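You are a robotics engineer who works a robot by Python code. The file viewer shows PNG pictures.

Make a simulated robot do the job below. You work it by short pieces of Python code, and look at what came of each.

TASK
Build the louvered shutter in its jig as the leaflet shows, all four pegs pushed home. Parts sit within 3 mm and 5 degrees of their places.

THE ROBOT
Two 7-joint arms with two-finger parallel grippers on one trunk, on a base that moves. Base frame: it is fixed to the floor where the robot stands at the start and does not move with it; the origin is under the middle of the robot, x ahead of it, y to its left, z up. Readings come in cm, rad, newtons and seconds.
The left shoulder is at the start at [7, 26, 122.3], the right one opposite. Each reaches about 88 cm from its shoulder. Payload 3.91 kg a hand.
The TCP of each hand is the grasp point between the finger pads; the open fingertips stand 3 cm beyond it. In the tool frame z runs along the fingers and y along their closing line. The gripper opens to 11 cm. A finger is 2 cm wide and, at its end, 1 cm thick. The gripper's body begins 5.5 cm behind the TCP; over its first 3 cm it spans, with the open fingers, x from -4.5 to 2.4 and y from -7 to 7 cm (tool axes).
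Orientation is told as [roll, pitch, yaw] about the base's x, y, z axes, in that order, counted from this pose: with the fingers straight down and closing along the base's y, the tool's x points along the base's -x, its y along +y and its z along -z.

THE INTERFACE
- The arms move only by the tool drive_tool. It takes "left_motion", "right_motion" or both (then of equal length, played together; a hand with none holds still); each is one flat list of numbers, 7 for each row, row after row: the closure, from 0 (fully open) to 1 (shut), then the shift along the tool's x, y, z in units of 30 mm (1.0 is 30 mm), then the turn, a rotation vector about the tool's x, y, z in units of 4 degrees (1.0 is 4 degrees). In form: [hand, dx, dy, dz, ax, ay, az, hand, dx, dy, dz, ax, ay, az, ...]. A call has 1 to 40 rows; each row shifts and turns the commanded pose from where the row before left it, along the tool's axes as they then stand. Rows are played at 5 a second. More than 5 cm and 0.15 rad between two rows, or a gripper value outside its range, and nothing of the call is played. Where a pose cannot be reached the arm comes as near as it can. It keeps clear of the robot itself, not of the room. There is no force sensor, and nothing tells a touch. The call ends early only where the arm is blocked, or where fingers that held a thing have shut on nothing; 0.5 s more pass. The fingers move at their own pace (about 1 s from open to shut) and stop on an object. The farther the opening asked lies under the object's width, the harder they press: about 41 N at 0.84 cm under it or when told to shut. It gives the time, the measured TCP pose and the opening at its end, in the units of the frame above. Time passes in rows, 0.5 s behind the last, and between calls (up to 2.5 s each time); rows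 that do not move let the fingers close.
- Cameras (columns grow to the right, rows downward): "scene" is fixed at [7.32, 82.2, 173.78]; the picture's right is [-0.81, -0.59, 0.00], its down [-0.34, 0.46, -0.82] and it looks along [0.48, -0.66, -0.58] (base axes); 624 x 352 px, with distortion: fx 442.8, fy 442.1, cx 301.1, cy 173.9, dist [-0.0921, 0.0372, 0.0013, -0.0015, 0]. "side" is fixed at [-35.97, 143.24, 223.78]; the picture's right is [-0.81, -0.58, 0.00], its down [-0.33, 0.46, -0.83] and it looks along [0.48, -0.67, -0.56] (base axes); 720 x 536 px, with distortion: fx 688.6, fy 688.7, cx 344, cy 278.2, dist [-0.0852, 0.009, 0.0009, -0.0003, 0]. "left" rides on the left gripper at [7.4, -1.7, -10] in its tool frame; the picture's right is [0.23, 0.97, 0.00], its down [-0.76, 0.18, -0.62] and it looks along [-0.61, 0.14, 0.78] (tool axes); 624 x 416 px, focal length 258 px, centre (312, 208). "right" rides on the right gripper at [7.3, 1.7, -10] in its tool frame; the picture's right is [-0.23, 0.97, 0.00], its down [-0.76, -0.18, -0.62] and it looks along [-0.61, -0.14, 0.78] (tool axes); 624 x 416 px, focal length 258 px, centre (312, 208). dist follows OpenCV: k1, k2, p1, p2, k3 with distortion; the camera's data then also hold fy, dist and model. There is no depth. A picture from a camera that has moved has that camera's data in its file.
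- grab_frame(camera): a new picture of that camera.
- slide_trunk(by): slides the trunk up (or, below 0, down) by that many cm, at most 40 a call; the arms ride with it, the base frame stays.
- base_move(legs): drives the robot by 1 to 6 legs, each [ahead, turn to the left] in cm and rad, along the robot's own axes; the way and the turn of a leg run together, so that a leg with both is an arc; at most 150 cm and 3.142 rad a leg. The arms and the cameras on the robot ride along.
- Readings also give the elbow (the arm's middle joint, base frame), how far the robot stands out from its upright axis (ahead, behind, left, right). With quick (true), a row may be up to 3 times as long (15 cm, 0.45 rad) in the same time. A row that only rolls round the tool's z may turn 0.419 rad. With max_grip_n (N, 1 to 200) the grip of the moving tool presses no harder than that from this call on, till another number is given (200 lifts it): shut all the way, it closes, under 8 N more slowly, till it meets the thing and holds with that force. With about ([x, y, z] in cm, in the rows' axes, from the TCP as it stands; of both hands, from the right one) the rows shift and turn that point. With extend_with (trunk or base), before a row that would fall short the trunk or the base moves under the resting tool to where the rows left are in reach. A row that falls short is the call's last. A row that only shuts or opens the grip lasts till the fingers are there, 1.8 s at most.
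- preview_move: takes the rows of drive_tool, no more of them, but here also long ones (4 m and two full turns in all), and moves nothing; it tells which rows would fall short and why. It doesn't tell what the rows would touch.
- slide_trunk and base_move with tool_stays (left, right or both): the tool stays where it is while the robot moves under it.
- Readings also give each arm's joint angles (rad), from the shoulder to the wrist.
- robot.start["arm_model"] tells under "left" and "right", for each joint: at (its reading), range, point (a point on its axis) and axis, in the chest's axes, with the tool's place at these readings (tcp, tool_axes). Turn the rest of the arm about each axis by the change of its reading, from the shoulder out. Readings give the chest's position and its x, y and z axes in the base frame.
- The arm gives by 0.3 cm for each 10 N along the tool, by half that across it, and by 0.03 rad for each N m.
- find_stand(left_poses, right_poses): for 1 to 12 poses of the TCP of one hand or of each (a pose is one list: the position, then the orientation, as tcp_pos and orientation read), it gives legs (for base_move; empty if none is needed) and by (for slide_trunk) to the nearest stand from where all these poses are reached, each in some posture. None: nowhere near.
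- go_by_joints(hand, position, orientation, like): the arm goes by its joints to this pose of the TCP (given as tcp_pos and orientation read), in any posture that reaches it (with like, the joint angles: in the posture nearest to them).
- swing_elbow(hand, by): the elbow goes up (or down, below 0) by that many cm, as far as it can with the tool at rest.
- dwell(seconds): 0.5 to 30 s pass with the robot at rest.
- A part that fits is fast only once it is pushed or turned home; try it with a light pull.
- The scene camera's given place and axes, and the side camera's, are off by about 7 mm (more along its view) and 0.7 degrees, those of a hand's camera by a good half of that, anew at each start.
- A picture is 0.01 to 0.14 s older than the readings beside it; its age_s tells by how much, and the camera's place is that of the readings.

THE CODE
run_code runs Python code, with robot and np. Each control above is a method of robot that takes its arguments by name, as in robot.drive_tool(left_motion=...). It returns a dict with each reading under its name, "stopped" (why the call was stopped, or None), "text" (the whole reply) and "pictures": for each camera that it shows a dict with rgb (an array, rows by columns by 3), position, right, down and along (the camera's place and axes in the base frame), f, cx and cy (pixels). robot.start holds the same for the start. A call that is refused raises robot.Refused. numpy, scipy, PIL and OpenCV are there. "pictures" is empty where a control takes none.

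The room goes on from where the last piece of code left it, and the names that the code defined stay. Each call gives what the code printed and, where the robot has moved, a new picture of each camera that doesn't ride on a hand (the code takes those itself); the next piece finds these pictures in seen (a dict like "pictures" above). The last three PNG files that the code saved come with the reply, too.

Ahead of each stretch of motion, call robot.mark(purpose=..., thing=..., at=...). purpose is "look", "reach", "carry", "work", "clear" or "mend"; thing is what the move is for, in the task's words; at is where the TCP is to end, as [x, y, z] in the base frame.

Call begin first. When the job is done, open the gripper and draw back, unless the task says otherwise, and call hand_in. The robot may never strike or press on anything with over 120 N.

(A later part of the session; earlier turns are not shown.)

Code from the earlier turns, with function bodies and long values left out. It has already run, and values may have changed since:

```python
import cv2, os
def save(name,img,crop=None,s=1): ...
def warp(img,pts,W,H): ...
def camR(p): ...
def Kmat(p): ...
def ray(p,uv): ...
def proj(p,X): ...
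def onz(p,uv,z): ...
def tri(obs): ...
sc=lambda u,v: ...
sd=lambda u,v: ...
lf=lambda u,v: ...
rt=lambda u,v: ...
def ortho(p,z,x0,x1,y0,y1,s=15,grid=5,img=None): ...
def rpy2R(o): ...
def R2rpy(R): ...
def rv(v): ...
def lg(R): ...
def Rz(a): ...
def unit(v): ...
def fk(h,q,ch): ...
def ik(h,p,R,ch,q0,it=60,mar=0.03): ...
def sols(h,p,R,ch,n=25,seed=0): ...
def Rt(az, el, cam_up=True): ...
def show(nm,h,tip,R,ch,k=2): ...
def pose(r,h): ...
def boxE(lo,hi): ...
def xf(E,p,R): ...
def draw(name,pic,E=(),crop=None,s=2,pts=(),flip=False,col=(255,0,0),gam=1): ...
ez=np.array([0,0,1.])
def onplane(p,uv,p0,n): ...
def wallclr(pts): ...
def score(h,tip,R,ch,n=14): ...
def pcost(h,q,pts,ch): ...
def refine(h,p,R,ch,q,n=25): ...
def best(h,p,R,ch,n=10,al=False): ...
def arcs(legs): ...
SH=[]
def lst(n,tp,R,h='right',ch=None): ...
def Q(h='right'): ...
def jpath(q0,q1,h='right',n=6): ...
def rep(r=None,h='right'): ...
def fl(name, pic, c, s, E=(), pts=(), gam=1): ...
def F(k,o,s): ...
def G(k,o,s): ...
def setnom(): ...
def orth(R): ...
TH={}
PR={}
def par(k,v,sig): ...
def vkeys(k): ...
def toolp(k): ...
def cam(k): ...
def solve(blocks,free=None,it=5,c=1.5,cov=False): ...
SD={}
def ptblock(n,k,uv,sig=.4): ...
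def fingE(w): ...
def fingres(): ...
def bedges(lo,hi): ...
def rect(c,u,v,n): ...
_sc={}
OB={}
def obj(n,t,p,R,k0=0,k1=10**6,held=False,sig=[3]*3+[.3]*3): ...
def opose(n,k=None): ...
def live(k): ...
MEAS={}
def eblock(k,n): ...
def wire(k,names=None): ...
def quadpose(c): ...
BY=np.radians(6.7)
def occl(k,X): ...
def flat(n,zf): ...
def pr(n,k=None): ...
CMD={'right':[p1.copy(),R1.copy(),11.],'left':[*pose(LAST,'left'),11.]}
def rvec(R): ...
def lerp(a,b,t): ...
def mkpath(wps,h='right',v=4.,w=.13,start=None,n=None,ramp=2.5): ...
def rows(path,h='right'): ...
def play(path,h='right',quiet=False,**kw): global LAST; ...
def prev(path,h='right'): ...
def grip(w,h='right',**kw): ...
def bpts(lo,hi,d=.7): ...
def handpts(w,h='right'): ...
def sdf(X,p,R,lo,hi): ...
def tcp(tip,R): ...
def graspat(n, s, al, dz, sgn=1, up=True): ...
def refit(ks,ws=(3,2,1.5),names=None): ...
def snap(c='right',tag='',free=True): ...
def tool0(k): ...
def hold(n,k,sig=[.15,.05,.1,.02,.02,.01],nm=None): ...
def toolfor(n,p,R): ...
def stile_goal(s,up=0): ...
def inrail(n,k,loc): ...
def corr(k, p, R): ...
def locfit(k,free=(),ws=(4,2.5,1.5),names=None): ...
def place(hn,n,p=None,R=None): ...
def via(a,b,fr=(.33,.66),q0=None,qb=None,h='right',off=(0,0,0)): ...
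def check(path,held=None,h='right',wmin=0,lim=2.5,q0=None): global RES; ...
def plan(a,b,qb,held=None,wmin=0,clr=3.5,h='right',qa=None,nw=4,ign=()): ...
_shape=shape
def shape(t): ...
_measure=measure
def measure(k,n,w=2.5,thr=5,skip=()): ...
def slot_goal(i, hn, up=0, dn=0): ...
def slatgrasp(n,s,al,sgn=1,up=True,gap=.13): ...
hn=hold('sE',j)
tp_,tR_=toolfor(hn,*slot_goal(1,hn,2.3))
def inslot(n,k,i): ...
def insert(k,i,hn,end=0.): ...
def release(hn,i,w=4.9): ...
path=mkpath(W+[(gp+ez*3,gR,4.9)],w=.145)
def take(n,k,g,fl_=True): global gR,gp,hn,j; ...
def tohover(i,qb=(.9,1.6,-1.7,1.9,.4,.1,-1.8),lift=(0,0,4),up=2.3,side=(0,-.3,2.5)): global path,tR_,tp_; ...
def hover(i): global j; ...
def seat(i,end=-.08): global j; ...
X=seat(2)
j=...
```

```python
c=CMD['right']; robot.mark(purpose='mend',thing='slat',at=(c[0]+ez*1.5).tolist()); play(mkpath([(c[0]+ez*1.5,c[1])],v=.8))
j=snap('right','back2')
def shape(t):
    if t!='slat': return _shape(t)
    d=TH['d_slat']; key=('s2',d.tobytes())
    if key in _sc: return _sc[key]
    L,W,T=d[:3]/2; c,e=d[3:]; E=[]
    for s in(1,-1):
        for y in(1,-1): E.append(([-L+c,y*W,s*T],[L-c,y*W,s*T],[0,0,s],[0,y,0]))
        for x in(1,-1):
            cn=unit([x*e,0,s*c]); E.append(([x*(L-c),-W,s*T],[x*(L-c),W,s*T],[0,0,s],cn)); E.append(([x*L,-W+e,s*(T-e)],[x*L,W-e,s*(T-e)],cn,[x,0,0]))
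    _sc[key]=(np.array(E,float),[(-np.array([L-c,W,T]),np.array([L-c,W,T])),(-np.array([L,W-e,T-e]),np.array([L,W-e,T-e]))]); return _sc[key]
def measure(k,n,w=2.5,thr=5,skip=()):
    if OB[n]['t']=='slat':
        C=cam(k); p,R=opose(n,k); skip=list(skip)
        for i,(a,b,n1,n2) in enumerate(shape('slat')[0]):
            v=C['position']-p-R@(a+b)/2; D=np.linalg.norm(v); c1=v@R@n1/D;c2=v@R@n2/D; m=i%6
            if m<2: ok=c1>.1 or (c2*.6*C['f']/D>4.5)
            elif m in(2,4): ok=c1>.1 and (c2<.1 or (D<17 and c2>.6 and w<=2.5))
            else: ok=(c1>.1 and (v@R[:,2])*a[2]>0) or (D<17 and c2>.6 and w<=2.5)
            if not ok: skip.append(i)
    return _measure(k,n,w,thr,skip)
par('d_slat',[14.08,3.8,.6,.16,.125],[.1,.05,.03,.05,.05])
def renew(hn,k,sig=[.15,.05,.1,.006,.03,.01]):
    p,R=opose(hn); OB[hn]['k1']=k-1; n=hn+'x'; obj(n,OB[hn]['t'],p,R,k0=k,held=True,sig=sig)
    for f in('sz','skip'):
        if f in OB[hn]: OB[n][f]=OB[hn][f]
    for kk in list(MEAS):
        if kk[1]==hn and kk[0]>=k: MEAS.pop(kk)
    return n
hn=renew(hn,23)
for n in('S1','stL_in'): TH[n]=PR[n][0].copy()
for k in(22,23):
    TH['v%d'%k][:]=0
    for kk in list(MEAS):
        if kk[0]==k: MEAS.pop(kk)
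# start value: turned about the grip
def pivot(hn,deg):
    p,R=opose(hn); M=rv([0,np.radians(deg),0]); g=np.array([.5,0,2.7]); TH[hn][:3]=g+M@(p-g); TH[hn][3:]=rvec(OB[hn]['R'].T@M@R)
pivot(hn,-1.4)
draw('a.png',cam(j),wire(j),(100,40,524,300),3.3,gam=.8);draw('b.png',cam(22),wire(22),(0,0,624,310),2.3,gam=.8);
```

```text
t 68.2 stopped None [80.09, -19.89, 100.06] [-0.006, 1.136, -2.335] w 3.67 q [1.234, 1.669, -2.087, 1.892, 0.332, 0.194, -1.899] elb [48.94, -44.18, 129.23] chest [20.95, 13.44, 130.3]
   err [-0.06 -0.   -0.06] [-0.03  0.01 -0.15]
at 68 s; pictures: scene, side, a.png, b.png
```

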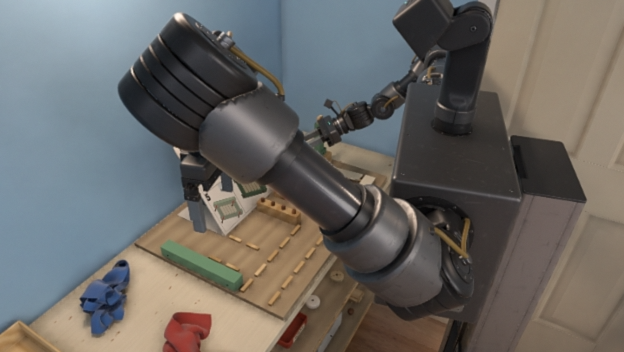

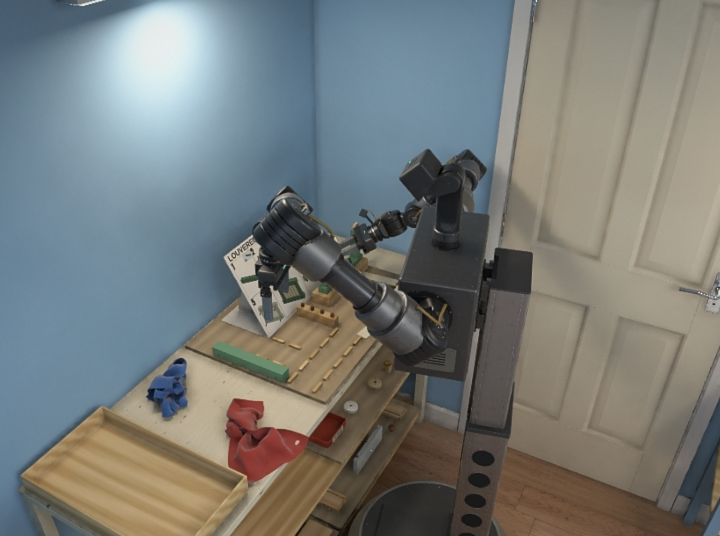

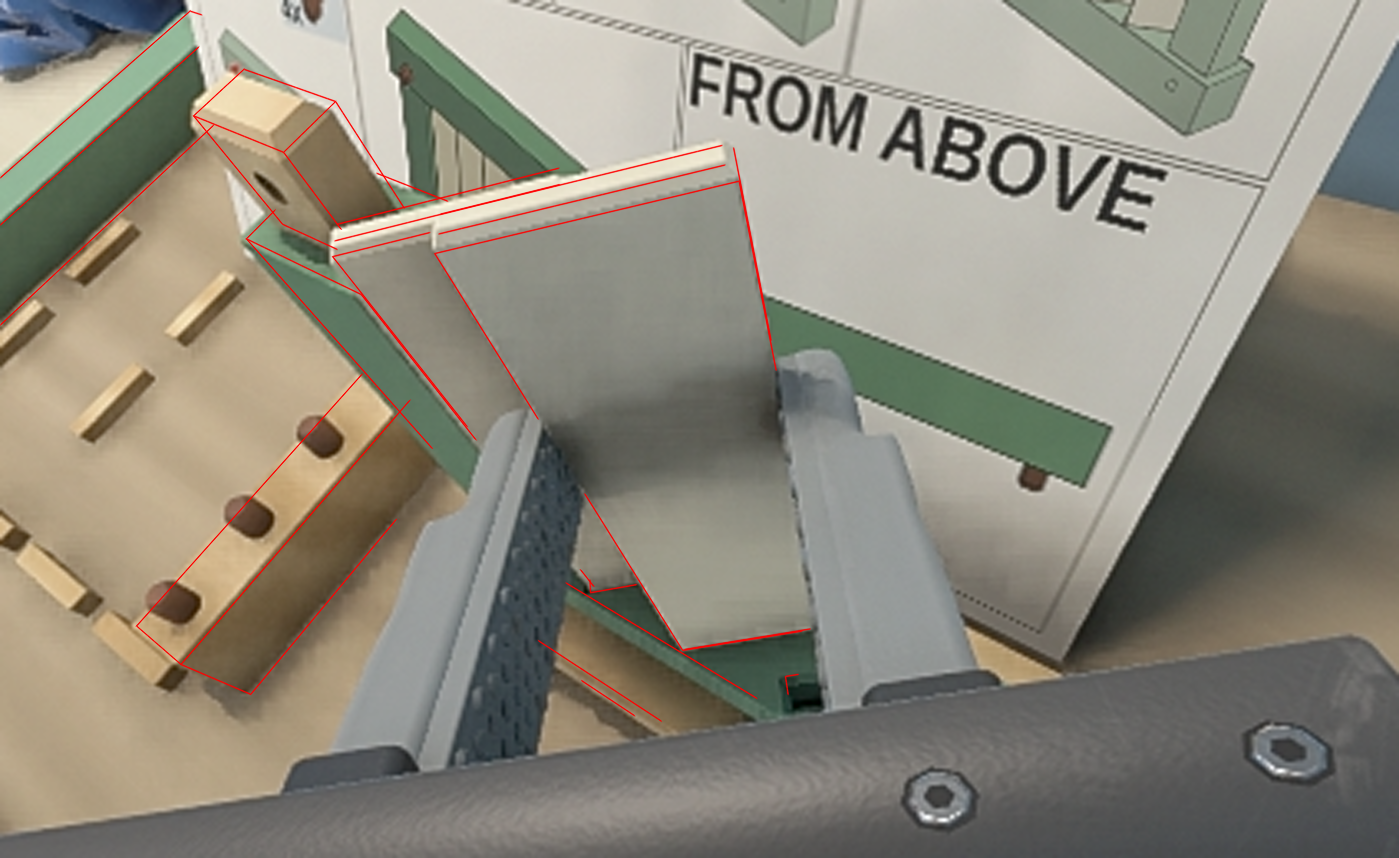

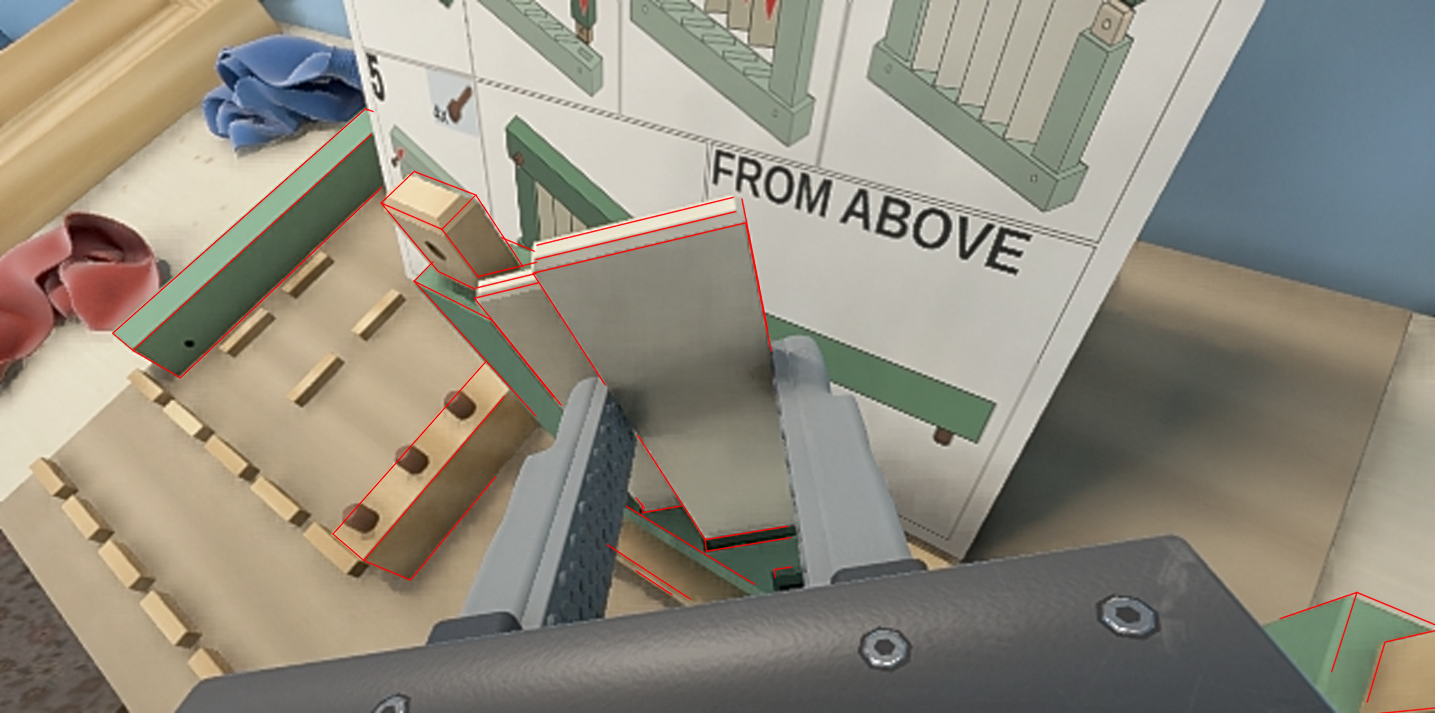

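```python
refit([7,8,11,12,15,16,17,18,19,20,21],(1.5,))
refit([22,23,24],(3,2,1.5,1.5))
for k in TH:
    if k[:4] in('he_r','d_sl','d_ra','v22','v23','v24'): print(k,TH[k],SD[k])
inslot('sA_h',22,2);inslot(hn,23,2);inslot(hn,24,2);inslot('S1',24,1)
for n in('stL_in','stR_in'): print(inrail(n,j,[[-5.5,0,0],[7.8,0,0]])[0])
for k in (22,23,24): print(k,{n:(len(MEAS[k,n]),float(np.abs(eblock(k,n)[1].raw()).mean().round(2))) for kk,n in MEAS if kk==k}, toolp(k)[0]-SH[k].get('cmd',[0])[0])
save('a.png',np.vstack([draw(None,cam(k),wire(k),(265,215,365,255),11,gam=.6) for k in (22,23,24)]))
draw('b.png',cam(24),wire(24),(0,0,624,416),2.3,gam=.8);
```

```text
(0.273, 7382)
(0.282, 9042)
he_right [-0.236  0.315  0.324 -0.002  0.003 -0.007] [0.017 0.012 0.024 0.    0.001 0.001]
d_slat [14.126  3.805  0.591  0.177  0.122] [0.02  0.006 0.016 0.007 0.008]
d_rail [ 3.562 25.944  3.326 10.5    1.178  2.401  3.302 -0.872  4.008  0.962] [0.008 0.019 0.011 0.011 0.013 0.017 0.003 0.002 0.009 0.005]
v22 [ 0.042 -0.004  0.027 -0.001 -0.001  0.001] [0.017 0.019 0.023 0.001 0.001 0.001]
v23 [-0.019 -0.077  0.019 -0.     0.002  0.   ] [0.017 0.019 0.022 0.001 0.001 0.001]
v24 [ 0.089 -0.02  -0.054 -0.001 -0.    -0.001] [0.017 0.019 0.022 0.001 0.001 0.001]
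sA_h foot u,n,z [ 0.14 -0.04  0.81] head [ 0.11 -0.03 14.81] yaw -0.1
sA_hx foot u,n,z [-0.04  0.05 -0.3 ] head [-0.09 -0.03 13.7 ] yaw -0.1
sA_hx foot u,n,z [-0.08 -0.23 -0.08] head [-0.03  0.15 13.91] yaw -0.1
S1 foot u,n,z [-0.04  0.02 -1.51] head [-0.02 -0.   12.49] yaw 0.0
[[ 0.042 10.523 -0.012]
 [-0.025 10.507 13.288]]
[[ -0.03  -10.376   0.086]
 [ -0.044 -10.484  13.386]]
22 {'rail': (32, 0.23), 'top': (122, 0.09), 'blk': (90, 0.23), 'stR_in': (56, 0.59), 'stL_in': (93, 0.2), 'S1': (42, 0.19), 'sA_h': (144, 0.19), 'jig': (4, 0.85)} [ 0.056 -0.076  0.019]
23 {'rail': (29, 0.59), 'jig': (3, 0.13), 'top': (121, 0.1), 'blk': (99, 0.22), 'stR_in': (23, 0.26), 'stL_in': (106, 0.29), 'S1': (49, 0.15), 'sA_hx': (102, 0.19)} [ 80.157 -19.94   99.77 ]
24 {'rail': (30, 0.24), 'jig': (4, 1.03), 'top': (120, 0.09), 'blk': (98, 0.28), 'stR_in': (34, 0.36), 'stL_in': (107, 0.23), 'S1': (38, 0.15), 'sA_hx': (114, 0.19)} [ 0.066 -0.04  -0.048]
at 68 s; pictures: a.png, b.png
```

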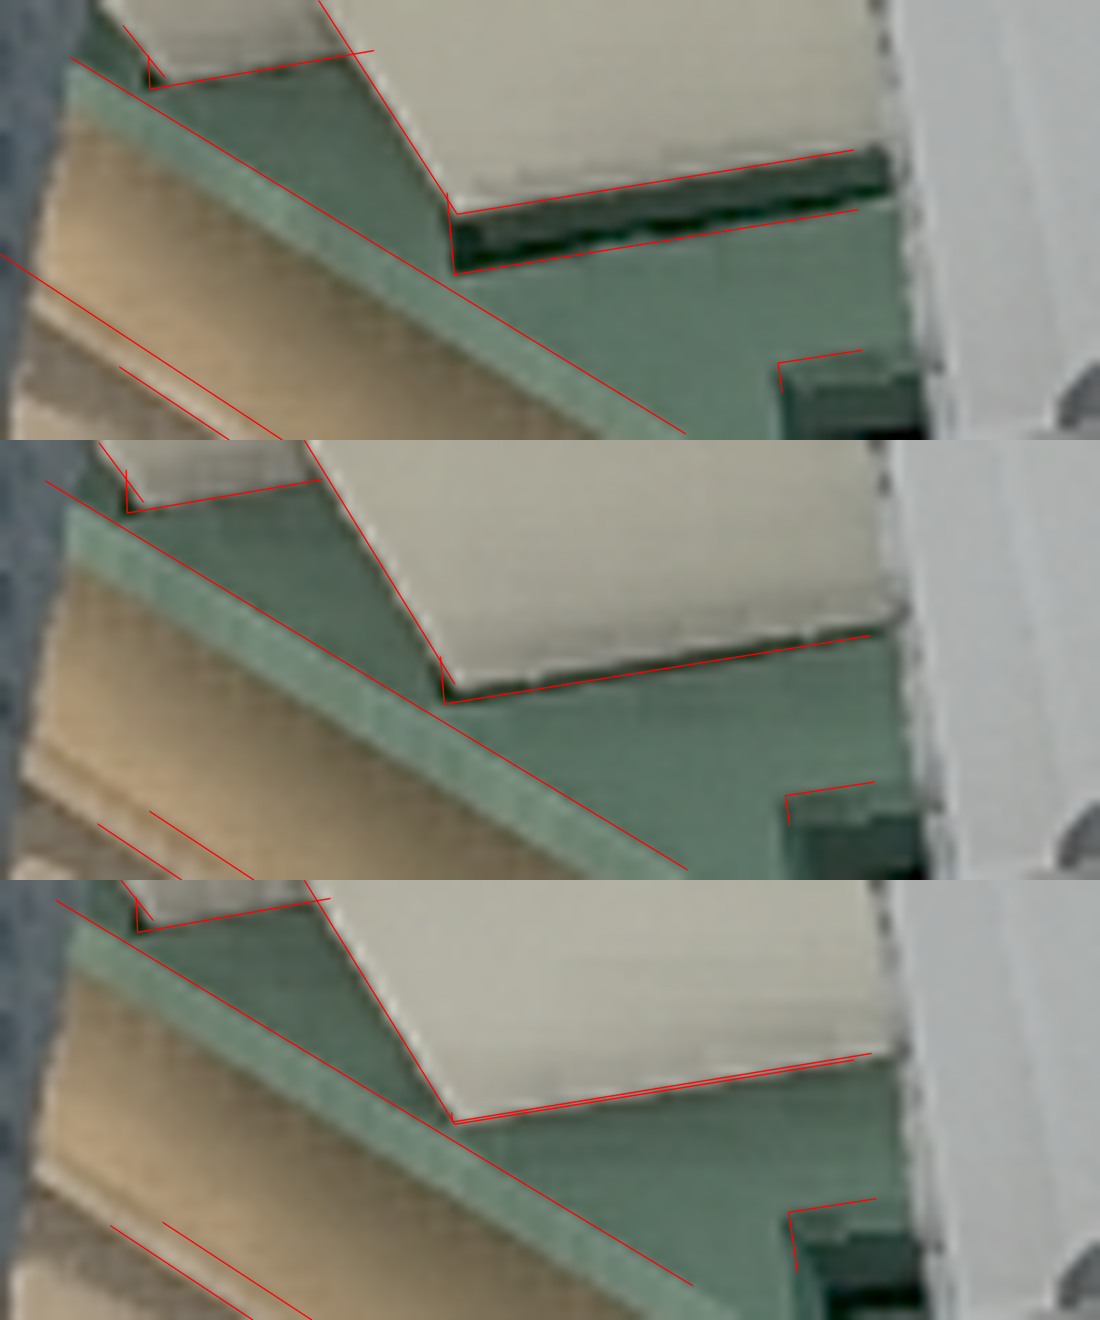

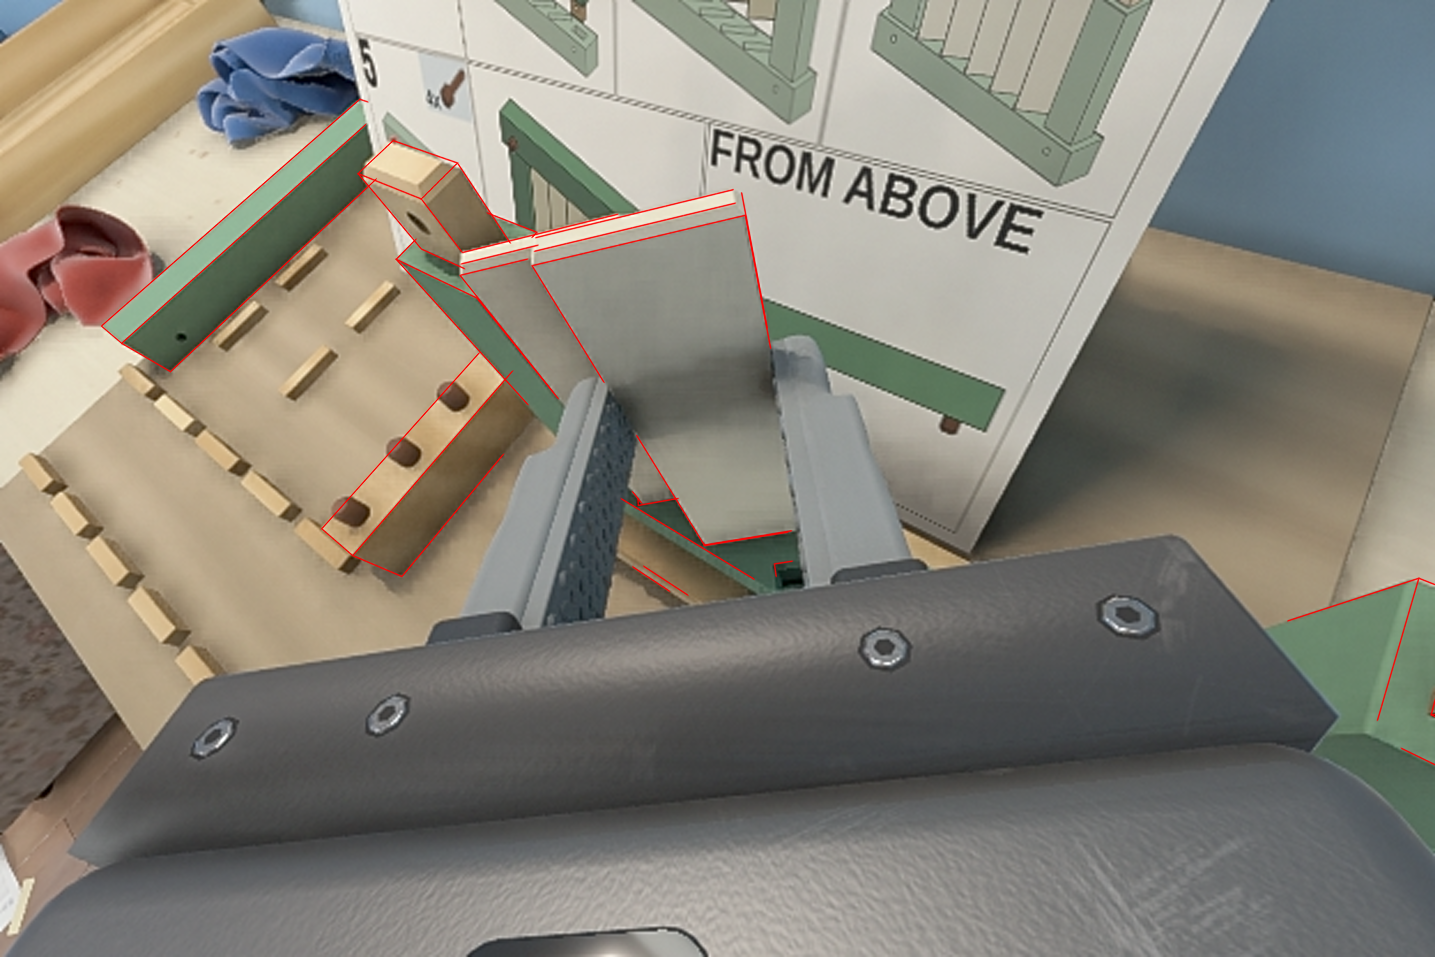

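```python
for kk in list(MEAS):
    if kk[1]=='stR_in' and kk[0]>=22: MEAS.pop(kk)
for n in('stR_in','stL_in'): PR[n][1][:]=[.04]*3+[.005]*3
_live=live
def locfit(k,free=(),ws=(4,2.5,1.5),names=None):
    for w in ws:
        for n in (names or live(k)):
            if n=='stR_in' and not names and np.linalg.norm(cam(k)['position']-opose(n)[0]-7*ez)<11 and SH[k]['tag'][:3]!='top': continue
            measure(k,n,w)
        r=solve([eblock(*kn) for kn in MEAS if kn[0]==k or kn[1] in free],free=['v%d'%k]+list(free),it=3)
    print('fit',r,'v',TH['v%d'%k])
refit([],(1,1)); inslot(hn,23,2); inslot(hn,24,2)
def look(i,tag='in',free=False):
    global j,hn
    j=snap('right',tag+str(i),free); SH[j]['c']=tuple(CMD['right']); hn=renew(hn,j,[.03,.01,.03,.002,.01,.002]); locfit(j,[hn],(3,2,1.5)); X=inslot(hn,j,i)
    M=Rz(BY-np.radians(50)); print('hand off u,n,z',((toolp(j)[0]-CMD['right'][0])@M).round(2))
    draw('a.png',cam(j),wire(j),(100,40,524,300),3.3,gam=.8); return X
a,aR=corr(24,*toolfor(hn,*slot_goal(2,hn,0)))
play(mkpath([(a+ez*1.45,aR),(a+ez*1.3,aR),(a+ez*.85,aR)],v=.2,w=.015)); X=look(2)
```

```text
(0.278, 8929)
sA_hx foot u,n,z [-0.05  0.04 -0.31] head [-0.09 -0.03 13.69] yaw -0.1
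sA_hx foot u,n,z [-0.07 -0.23 -0.08] head [-0.03  0.14 13.91] yaw -0.0
t 69.7 stopped None [80.13, -20.03, 99.84] [0.006, 1.165, -2.323] w 3.67 q [1.215, 1.648, -2.121, 1.871, 0.414, 0.209, -1.899] elb [49.51, -44.06, 128.88] chest [20.81, 13.41, 130.33]
   err [-0.03 -0.08  0.35] [ 0.02 -0.17 -0.13]
fit (0.256, 549) v [-0.023  0.082  0.062 -0.002 -0.     0.   ]
sA_hxx foot u,n,z [ 0.01 -0.01 -0.25] head [-0.03 -0.08 13.75] yaw -0.0
hand off u,n,z [ 0.06 -0.04  0.33]
at 70 s; pictures: scene, side, a.png
```

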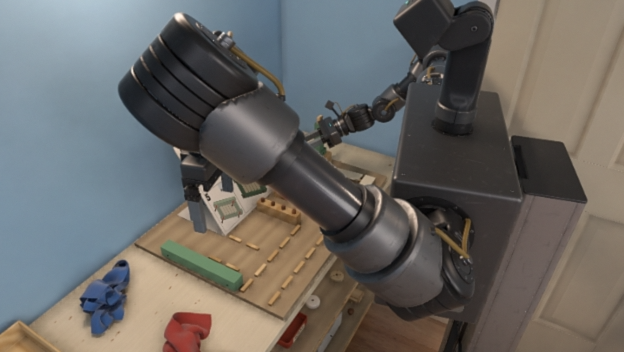

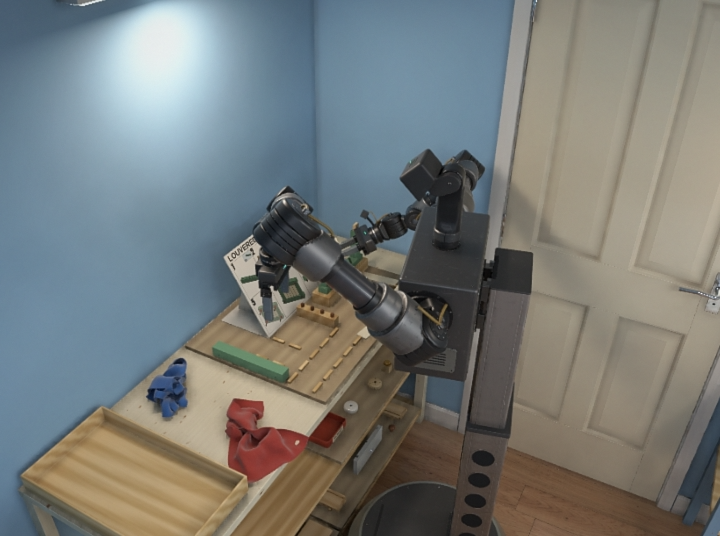

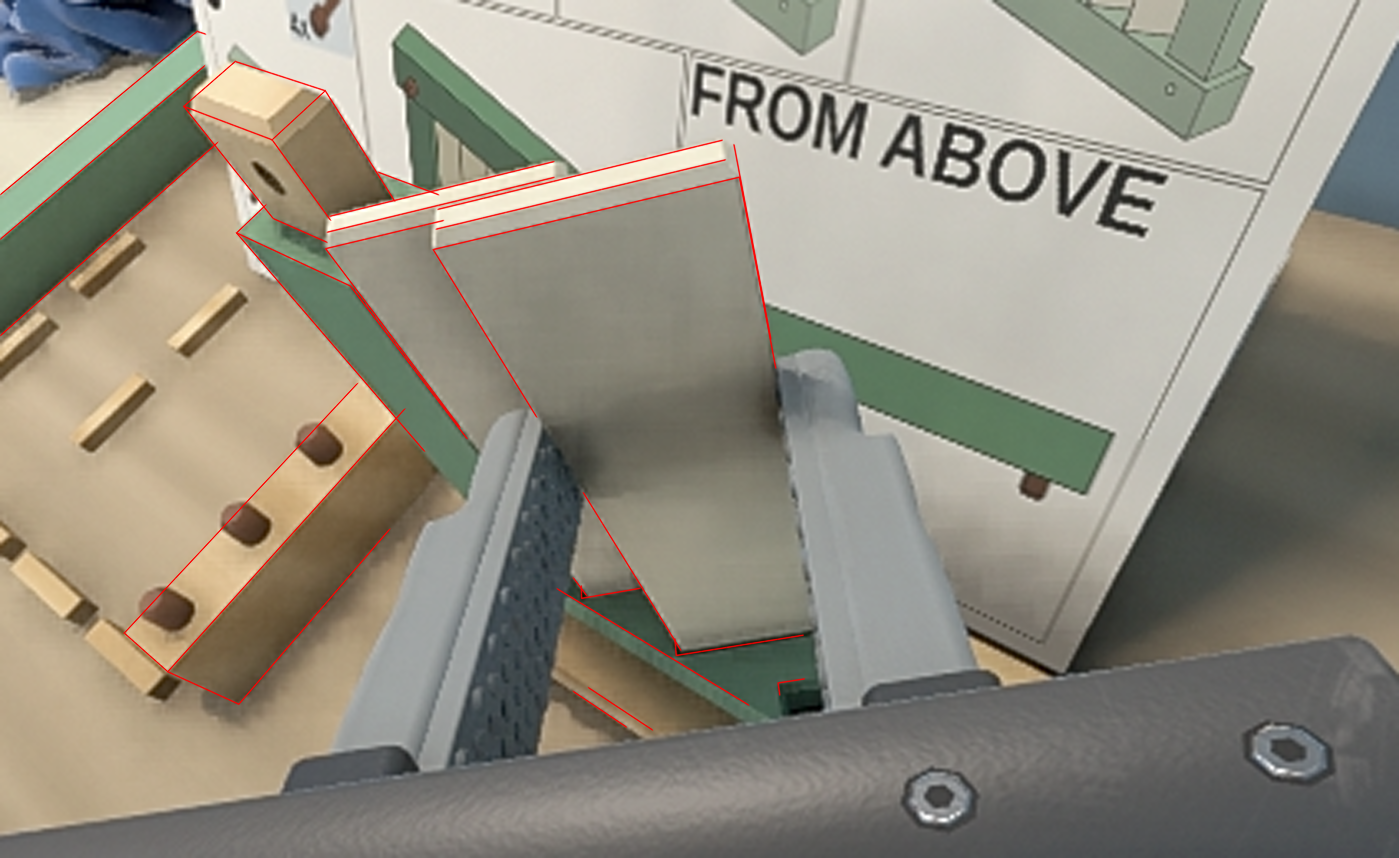

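```python
U=Rz(np.radians(6.49-50))[:,0]; N_=Rz(np.radians(6.49-50))[:,1]
play([(a+ez*1.15-U*.1,aR,0),(a+ez*1.2-U*.2,aR,0),(a+ez*1.05-U*.2,aR,0),(a+ez*.9-U*.2,aR,0),(a+ez*.8-U*.2,aR,0)]); X=look(2)
```

```text
t 70.9 stopped None [79.98, -20.03, 99.77] [0.026, 1.171, -2.305] w 3.67 q [1.21, 1.648, -2.122, 1.874, 0.426, 0.204, -1.909] elb [49.51, -44.06, 128.88] chest [20.83, 13.37, 130.33]
   err [-0.03 -0.22  0.33] [-0.03 -0.73 -0.15]
fit (0.234, 548) v [ 0.056 -0.022 -0.008 -0.002  0.     0.001]
sA_hxxx foot u,n,z [ 0.01 -0.   -0.24] head [-0.14 -0.14 13.75] yaw -0.0
hand off u,n,z [ 0.18 -0.09  0.38]
at 71 s; pictures: scene, side, a.png
```

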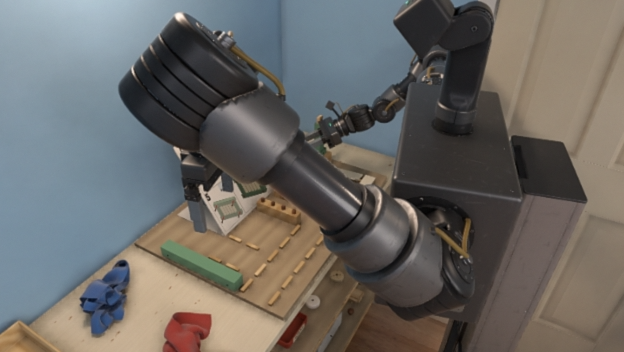

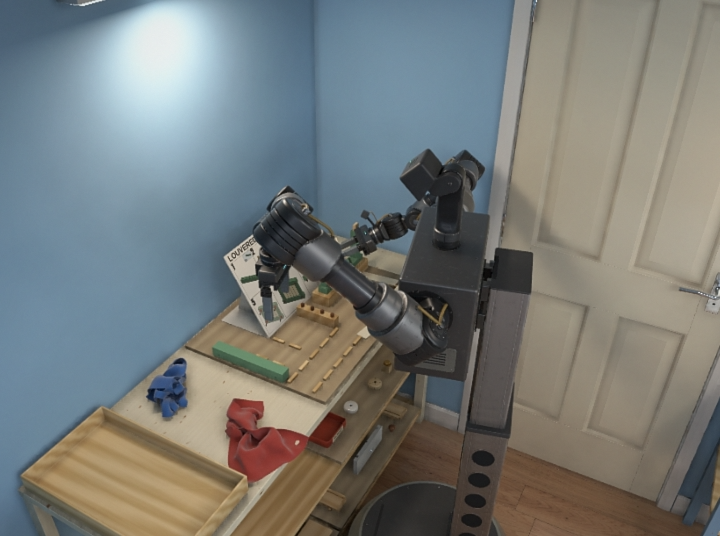

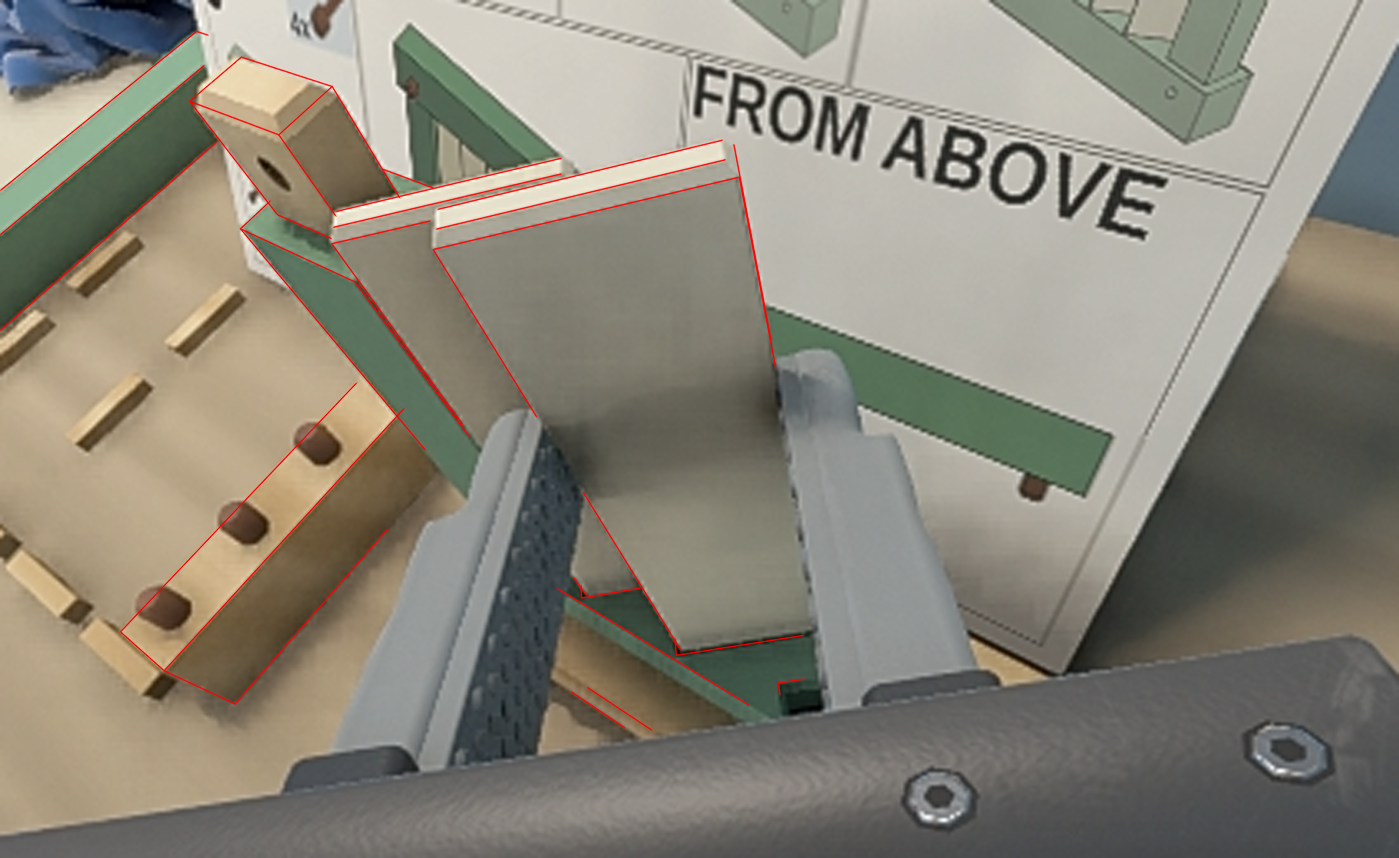

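```python
def slotview(k,i,z=0,s=120,u=(-2.6,2.6),n=(-.9,.9),gam=.6):
    p,R=opose('rail'); c=p+R[:,1]*(3-i)*3.3+ez*z; us=np.arange(u[0],u[1],1/s); ns=np.arange(n[1],n[0],-1/s); A,B=np.meshgrid(us,ns)
    uv=proj(cam(k),c+A.reshape(-1,1)*U+B.reshape(-1,1)*N_).astype(np.float32)
    im=cv2.remap((255*(SH[k]['rgb']/255.)**gam).astype(np.uint8),uv[:,0].reshape(A.shape),uv[:,1].reshape(A.shape),cv2.INTER_CUBIC)
    for x in(-1.9,1.9):
        for y in(-.3,.3): cv2.drawMarker(im,(int((x-u[0])*s),int((n[1]-y)*s)),(255,0,0),cv2.MARKER_CROSS,12)
    cv2.putText(im,'%d/%d'%(k,i),(3,14),0,.5,(255,0,0)); return im
L=[(14,2),(14,3),(14,4),(14,5),(13,2),(13,3),(10,1),(10,2),(9,1),(9,2),(9,5),(6,5)]
save('a.png',np.vstack([np.hstack([slotview(*L[i],z=-.15),slotview(*L[i+1],z=-.15)]) for i in range(0,12,2)]))
d0=TH['d_slat'].copy(); sv={k:v.copy() for k,v in TH.items()}
for grp in(['sA'],['sB'],['sC'],['sD'],['sE'],['S1']):
    solve([eblock(*kn) for kn in MEAS if kn[1] in grp],free=grp+['d_slat']); print(grp,TH['d_slat'],SD['d_slat'])
    for k in sv: TH[k]=sv[k].copy()
```

```text
['sA'] [14.101  3.81   0.612  0.168  0.146] [0.033 0.014 0.023 0.011 0.013]
['sB'] [14.091  3.811  0.6    0.16   0.138] [0.042 0.017 0.03  0.05  0.026]
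['sC'] [14.146  3.802  0.6    0.145  0.135] [0.039 0.01  0.03  0.04  0.042]
['sD'] [14.041  3.793  0.6    0.18   0.137] [0.032 0.013 0.03  0.009 0.036]
['sE'] [14.146  3.798  0.6    0.143  0.117] [0.058 0.009 0.03  0.046 0.023]
['S1'] [14.072  3.815  0.582  0.182  0.101] [0.097 0.015 0.024 0.011 0.013]
at 71 s; pictures: a.png
```

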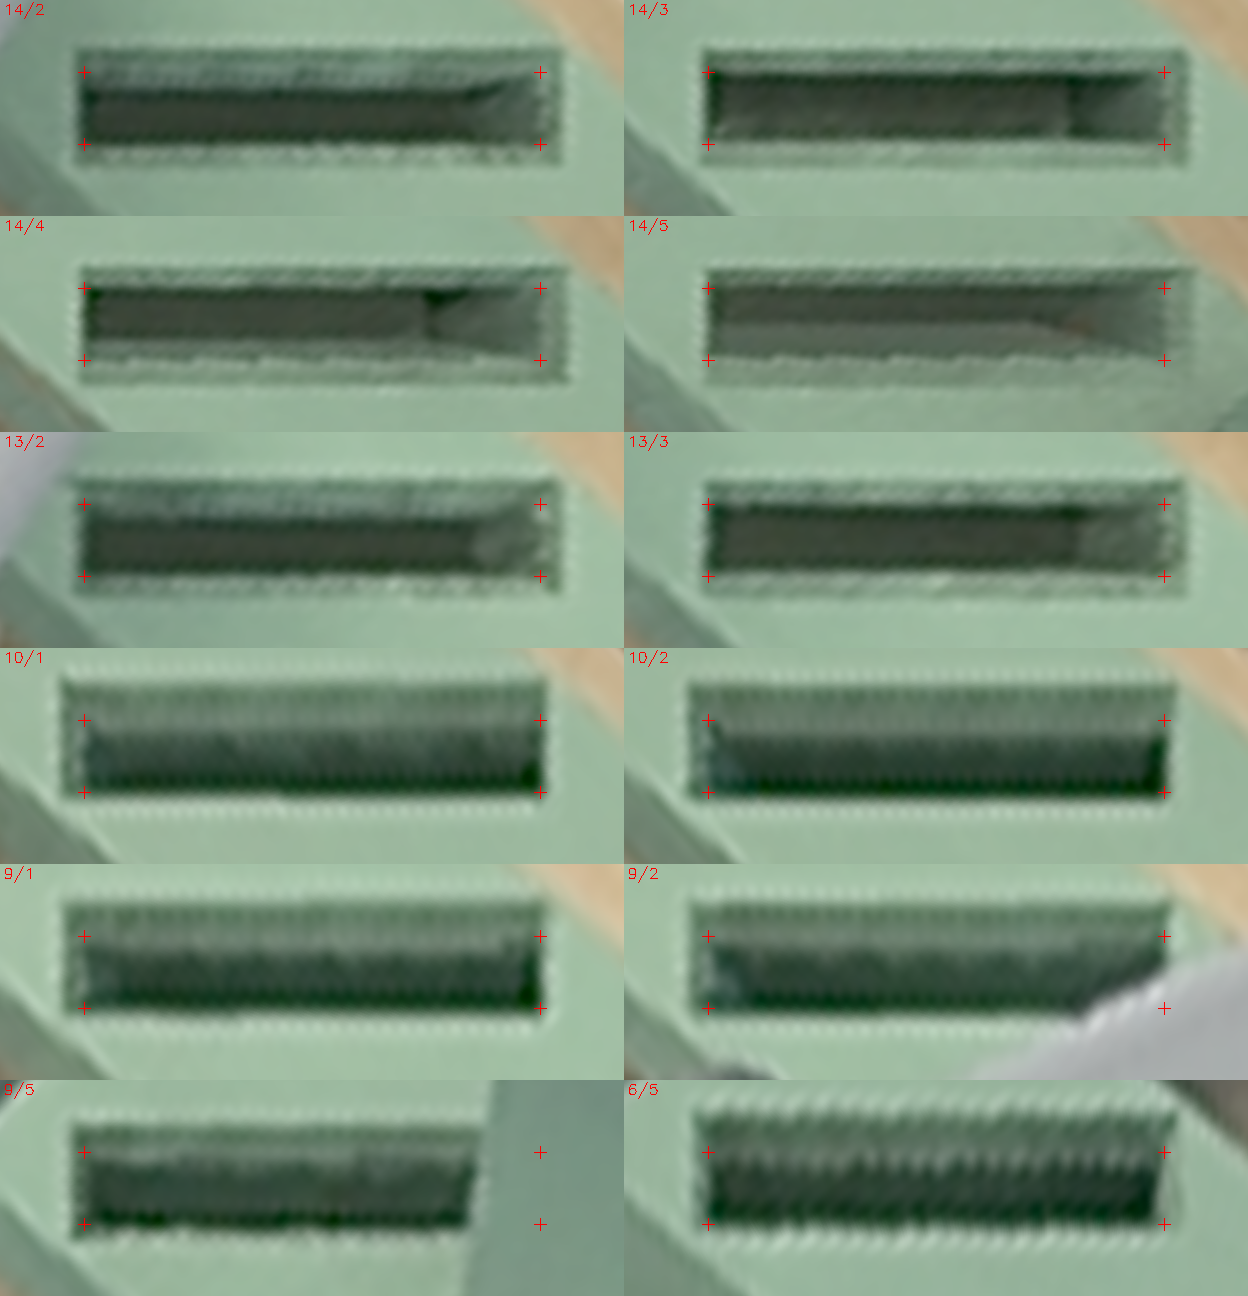

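```python
play(mkpath([(a+ez*2.6,aR)],v=.8)); X=look(2,'clear',True)
a,aR=corr(j,*toolfor(hn,*slot_goal(2,hn,0)))
play(mkpath([(a+ez*1.9,aR),(a+ez*1.5,aR),(a+ez*.75,aR)],v=.4)); X=look(2)
```

```text
t 72.2 stopped None [80.09, -20.13, 101.14] [-0.004, 1.163, -2.329] w 3.67 q [1.229, 1.686, -2.066, 1.901, 0.339, 0.215, -1.897] elb [48.44, -44.42, 129.39] chest [20.96, 13.43, 130.28]
   err [-0.07 -0.18 -0.1 ] [0.09 0.08 0.05]
fit (0.249, 525) v [-0.003  0.03   0.011 -0.    -0.     0.002]
sA_hxxxx foot u,n,z [-0.03 -0.05  1.12] head [-0.02 -0.05 15.12] yaw 0.3
hand off u,n,z [ 0.07 -0.03 -0.02]
t 73.8 stopped None [80.13, -20.09, 99.8] [-0.001, 1.169, -2.335] w 3.67 q [1.197, 1.644, -2.108, 1.868, 0.424, 0.209, -1.894] elb [49.61, -43.94, 128.81] chest [20.77, 13.47, 130.31]
   err [-0.06 -0.18  0.44] [ 0.36 -0.18 -0.14]
fit (0.255, 548) v [ 0.012  0.034  0.032 -0.002  0.001  0.002]
sA_hxxxxx foot u,n,z [ 0.01 -0.   -0.25] head [ 0.01 -0.07 13.75] yaw -0.2
hand off u,n,z [ 0.07 -0.09  0.46]
at 74 s; pictures: scene, side, a.png
```

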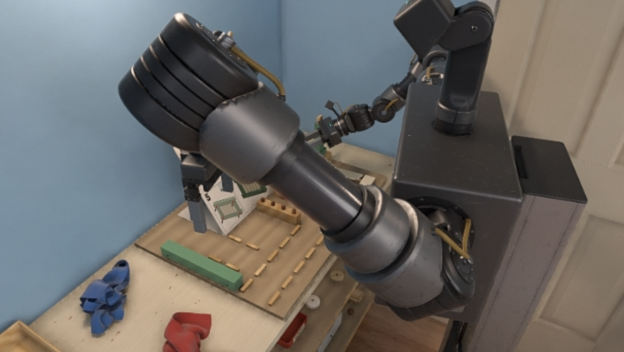

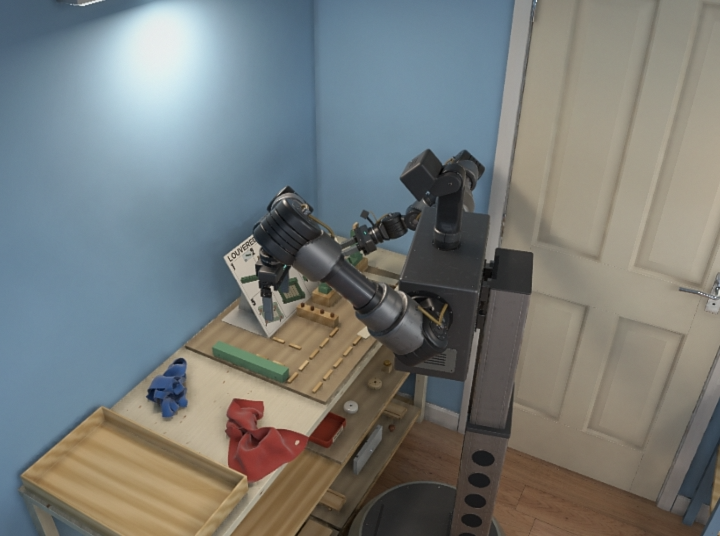

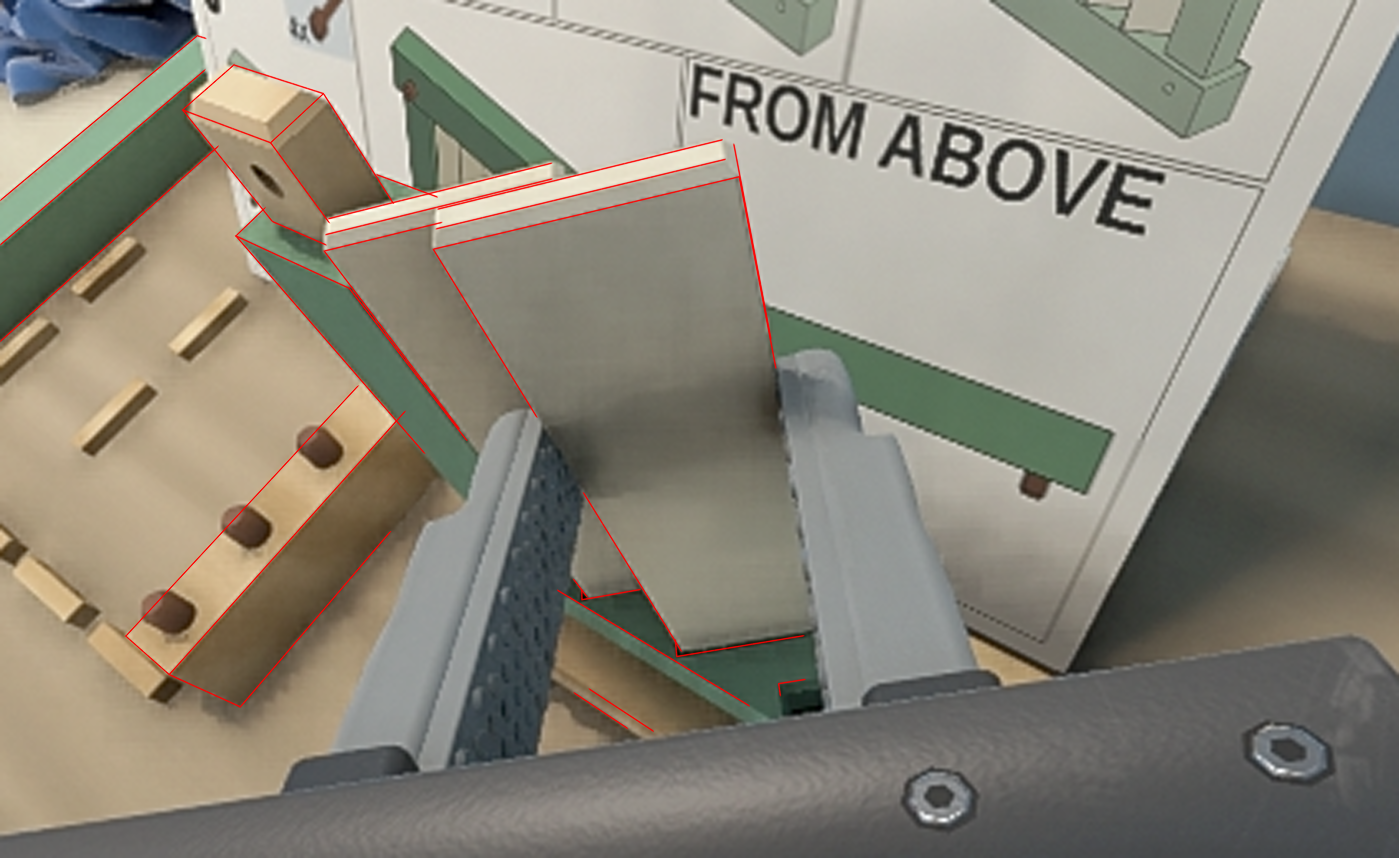

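```python
def about(c,pt,w_,d=(0,0,0)):
    M=rv(np.radians(w_)); return (pt+M@(c[0]-pt)+np.array(d),M@c[1],c[2])
c=tuple(CMD['right']); ft=slot_goal(2,hn,-5.5)[0]-ez*.7
play([about(c,ft,w_) for w_ in (ez*.7,ez*1.4,ez*.5,-ez*.5,-ez*1.4,-ez*.7,ez*0)]); X=look(2)
```

```text
t 75.4 stopped None [80.27, -20.06, 99.35] [0.002, 1.163, -2.333] w 3.67 q [1.189, 1.639, -2.108, 1.866, 0.428, 0.204, -1.895] elb [49.89, -44.14, 129.13] chest [20.97, 13.4, 130.28]
   err [ 0.08 -0.15 -0.01] [ 0.06  0.01 -0.18]
fit (0.383, 550) v [-0.111  0.05   0.02  -0.001 -0.001 -0.001]
sA_hxxxxxx foot u,n,z [ 0.01 -0.02 -0.7 ] head [-0.   -0.01 13.3 ] yaw -0.4
hand off u,n,z [ 0.05 -0.05  0.02]
at 75 s; pictures: scene, side, a.png
```

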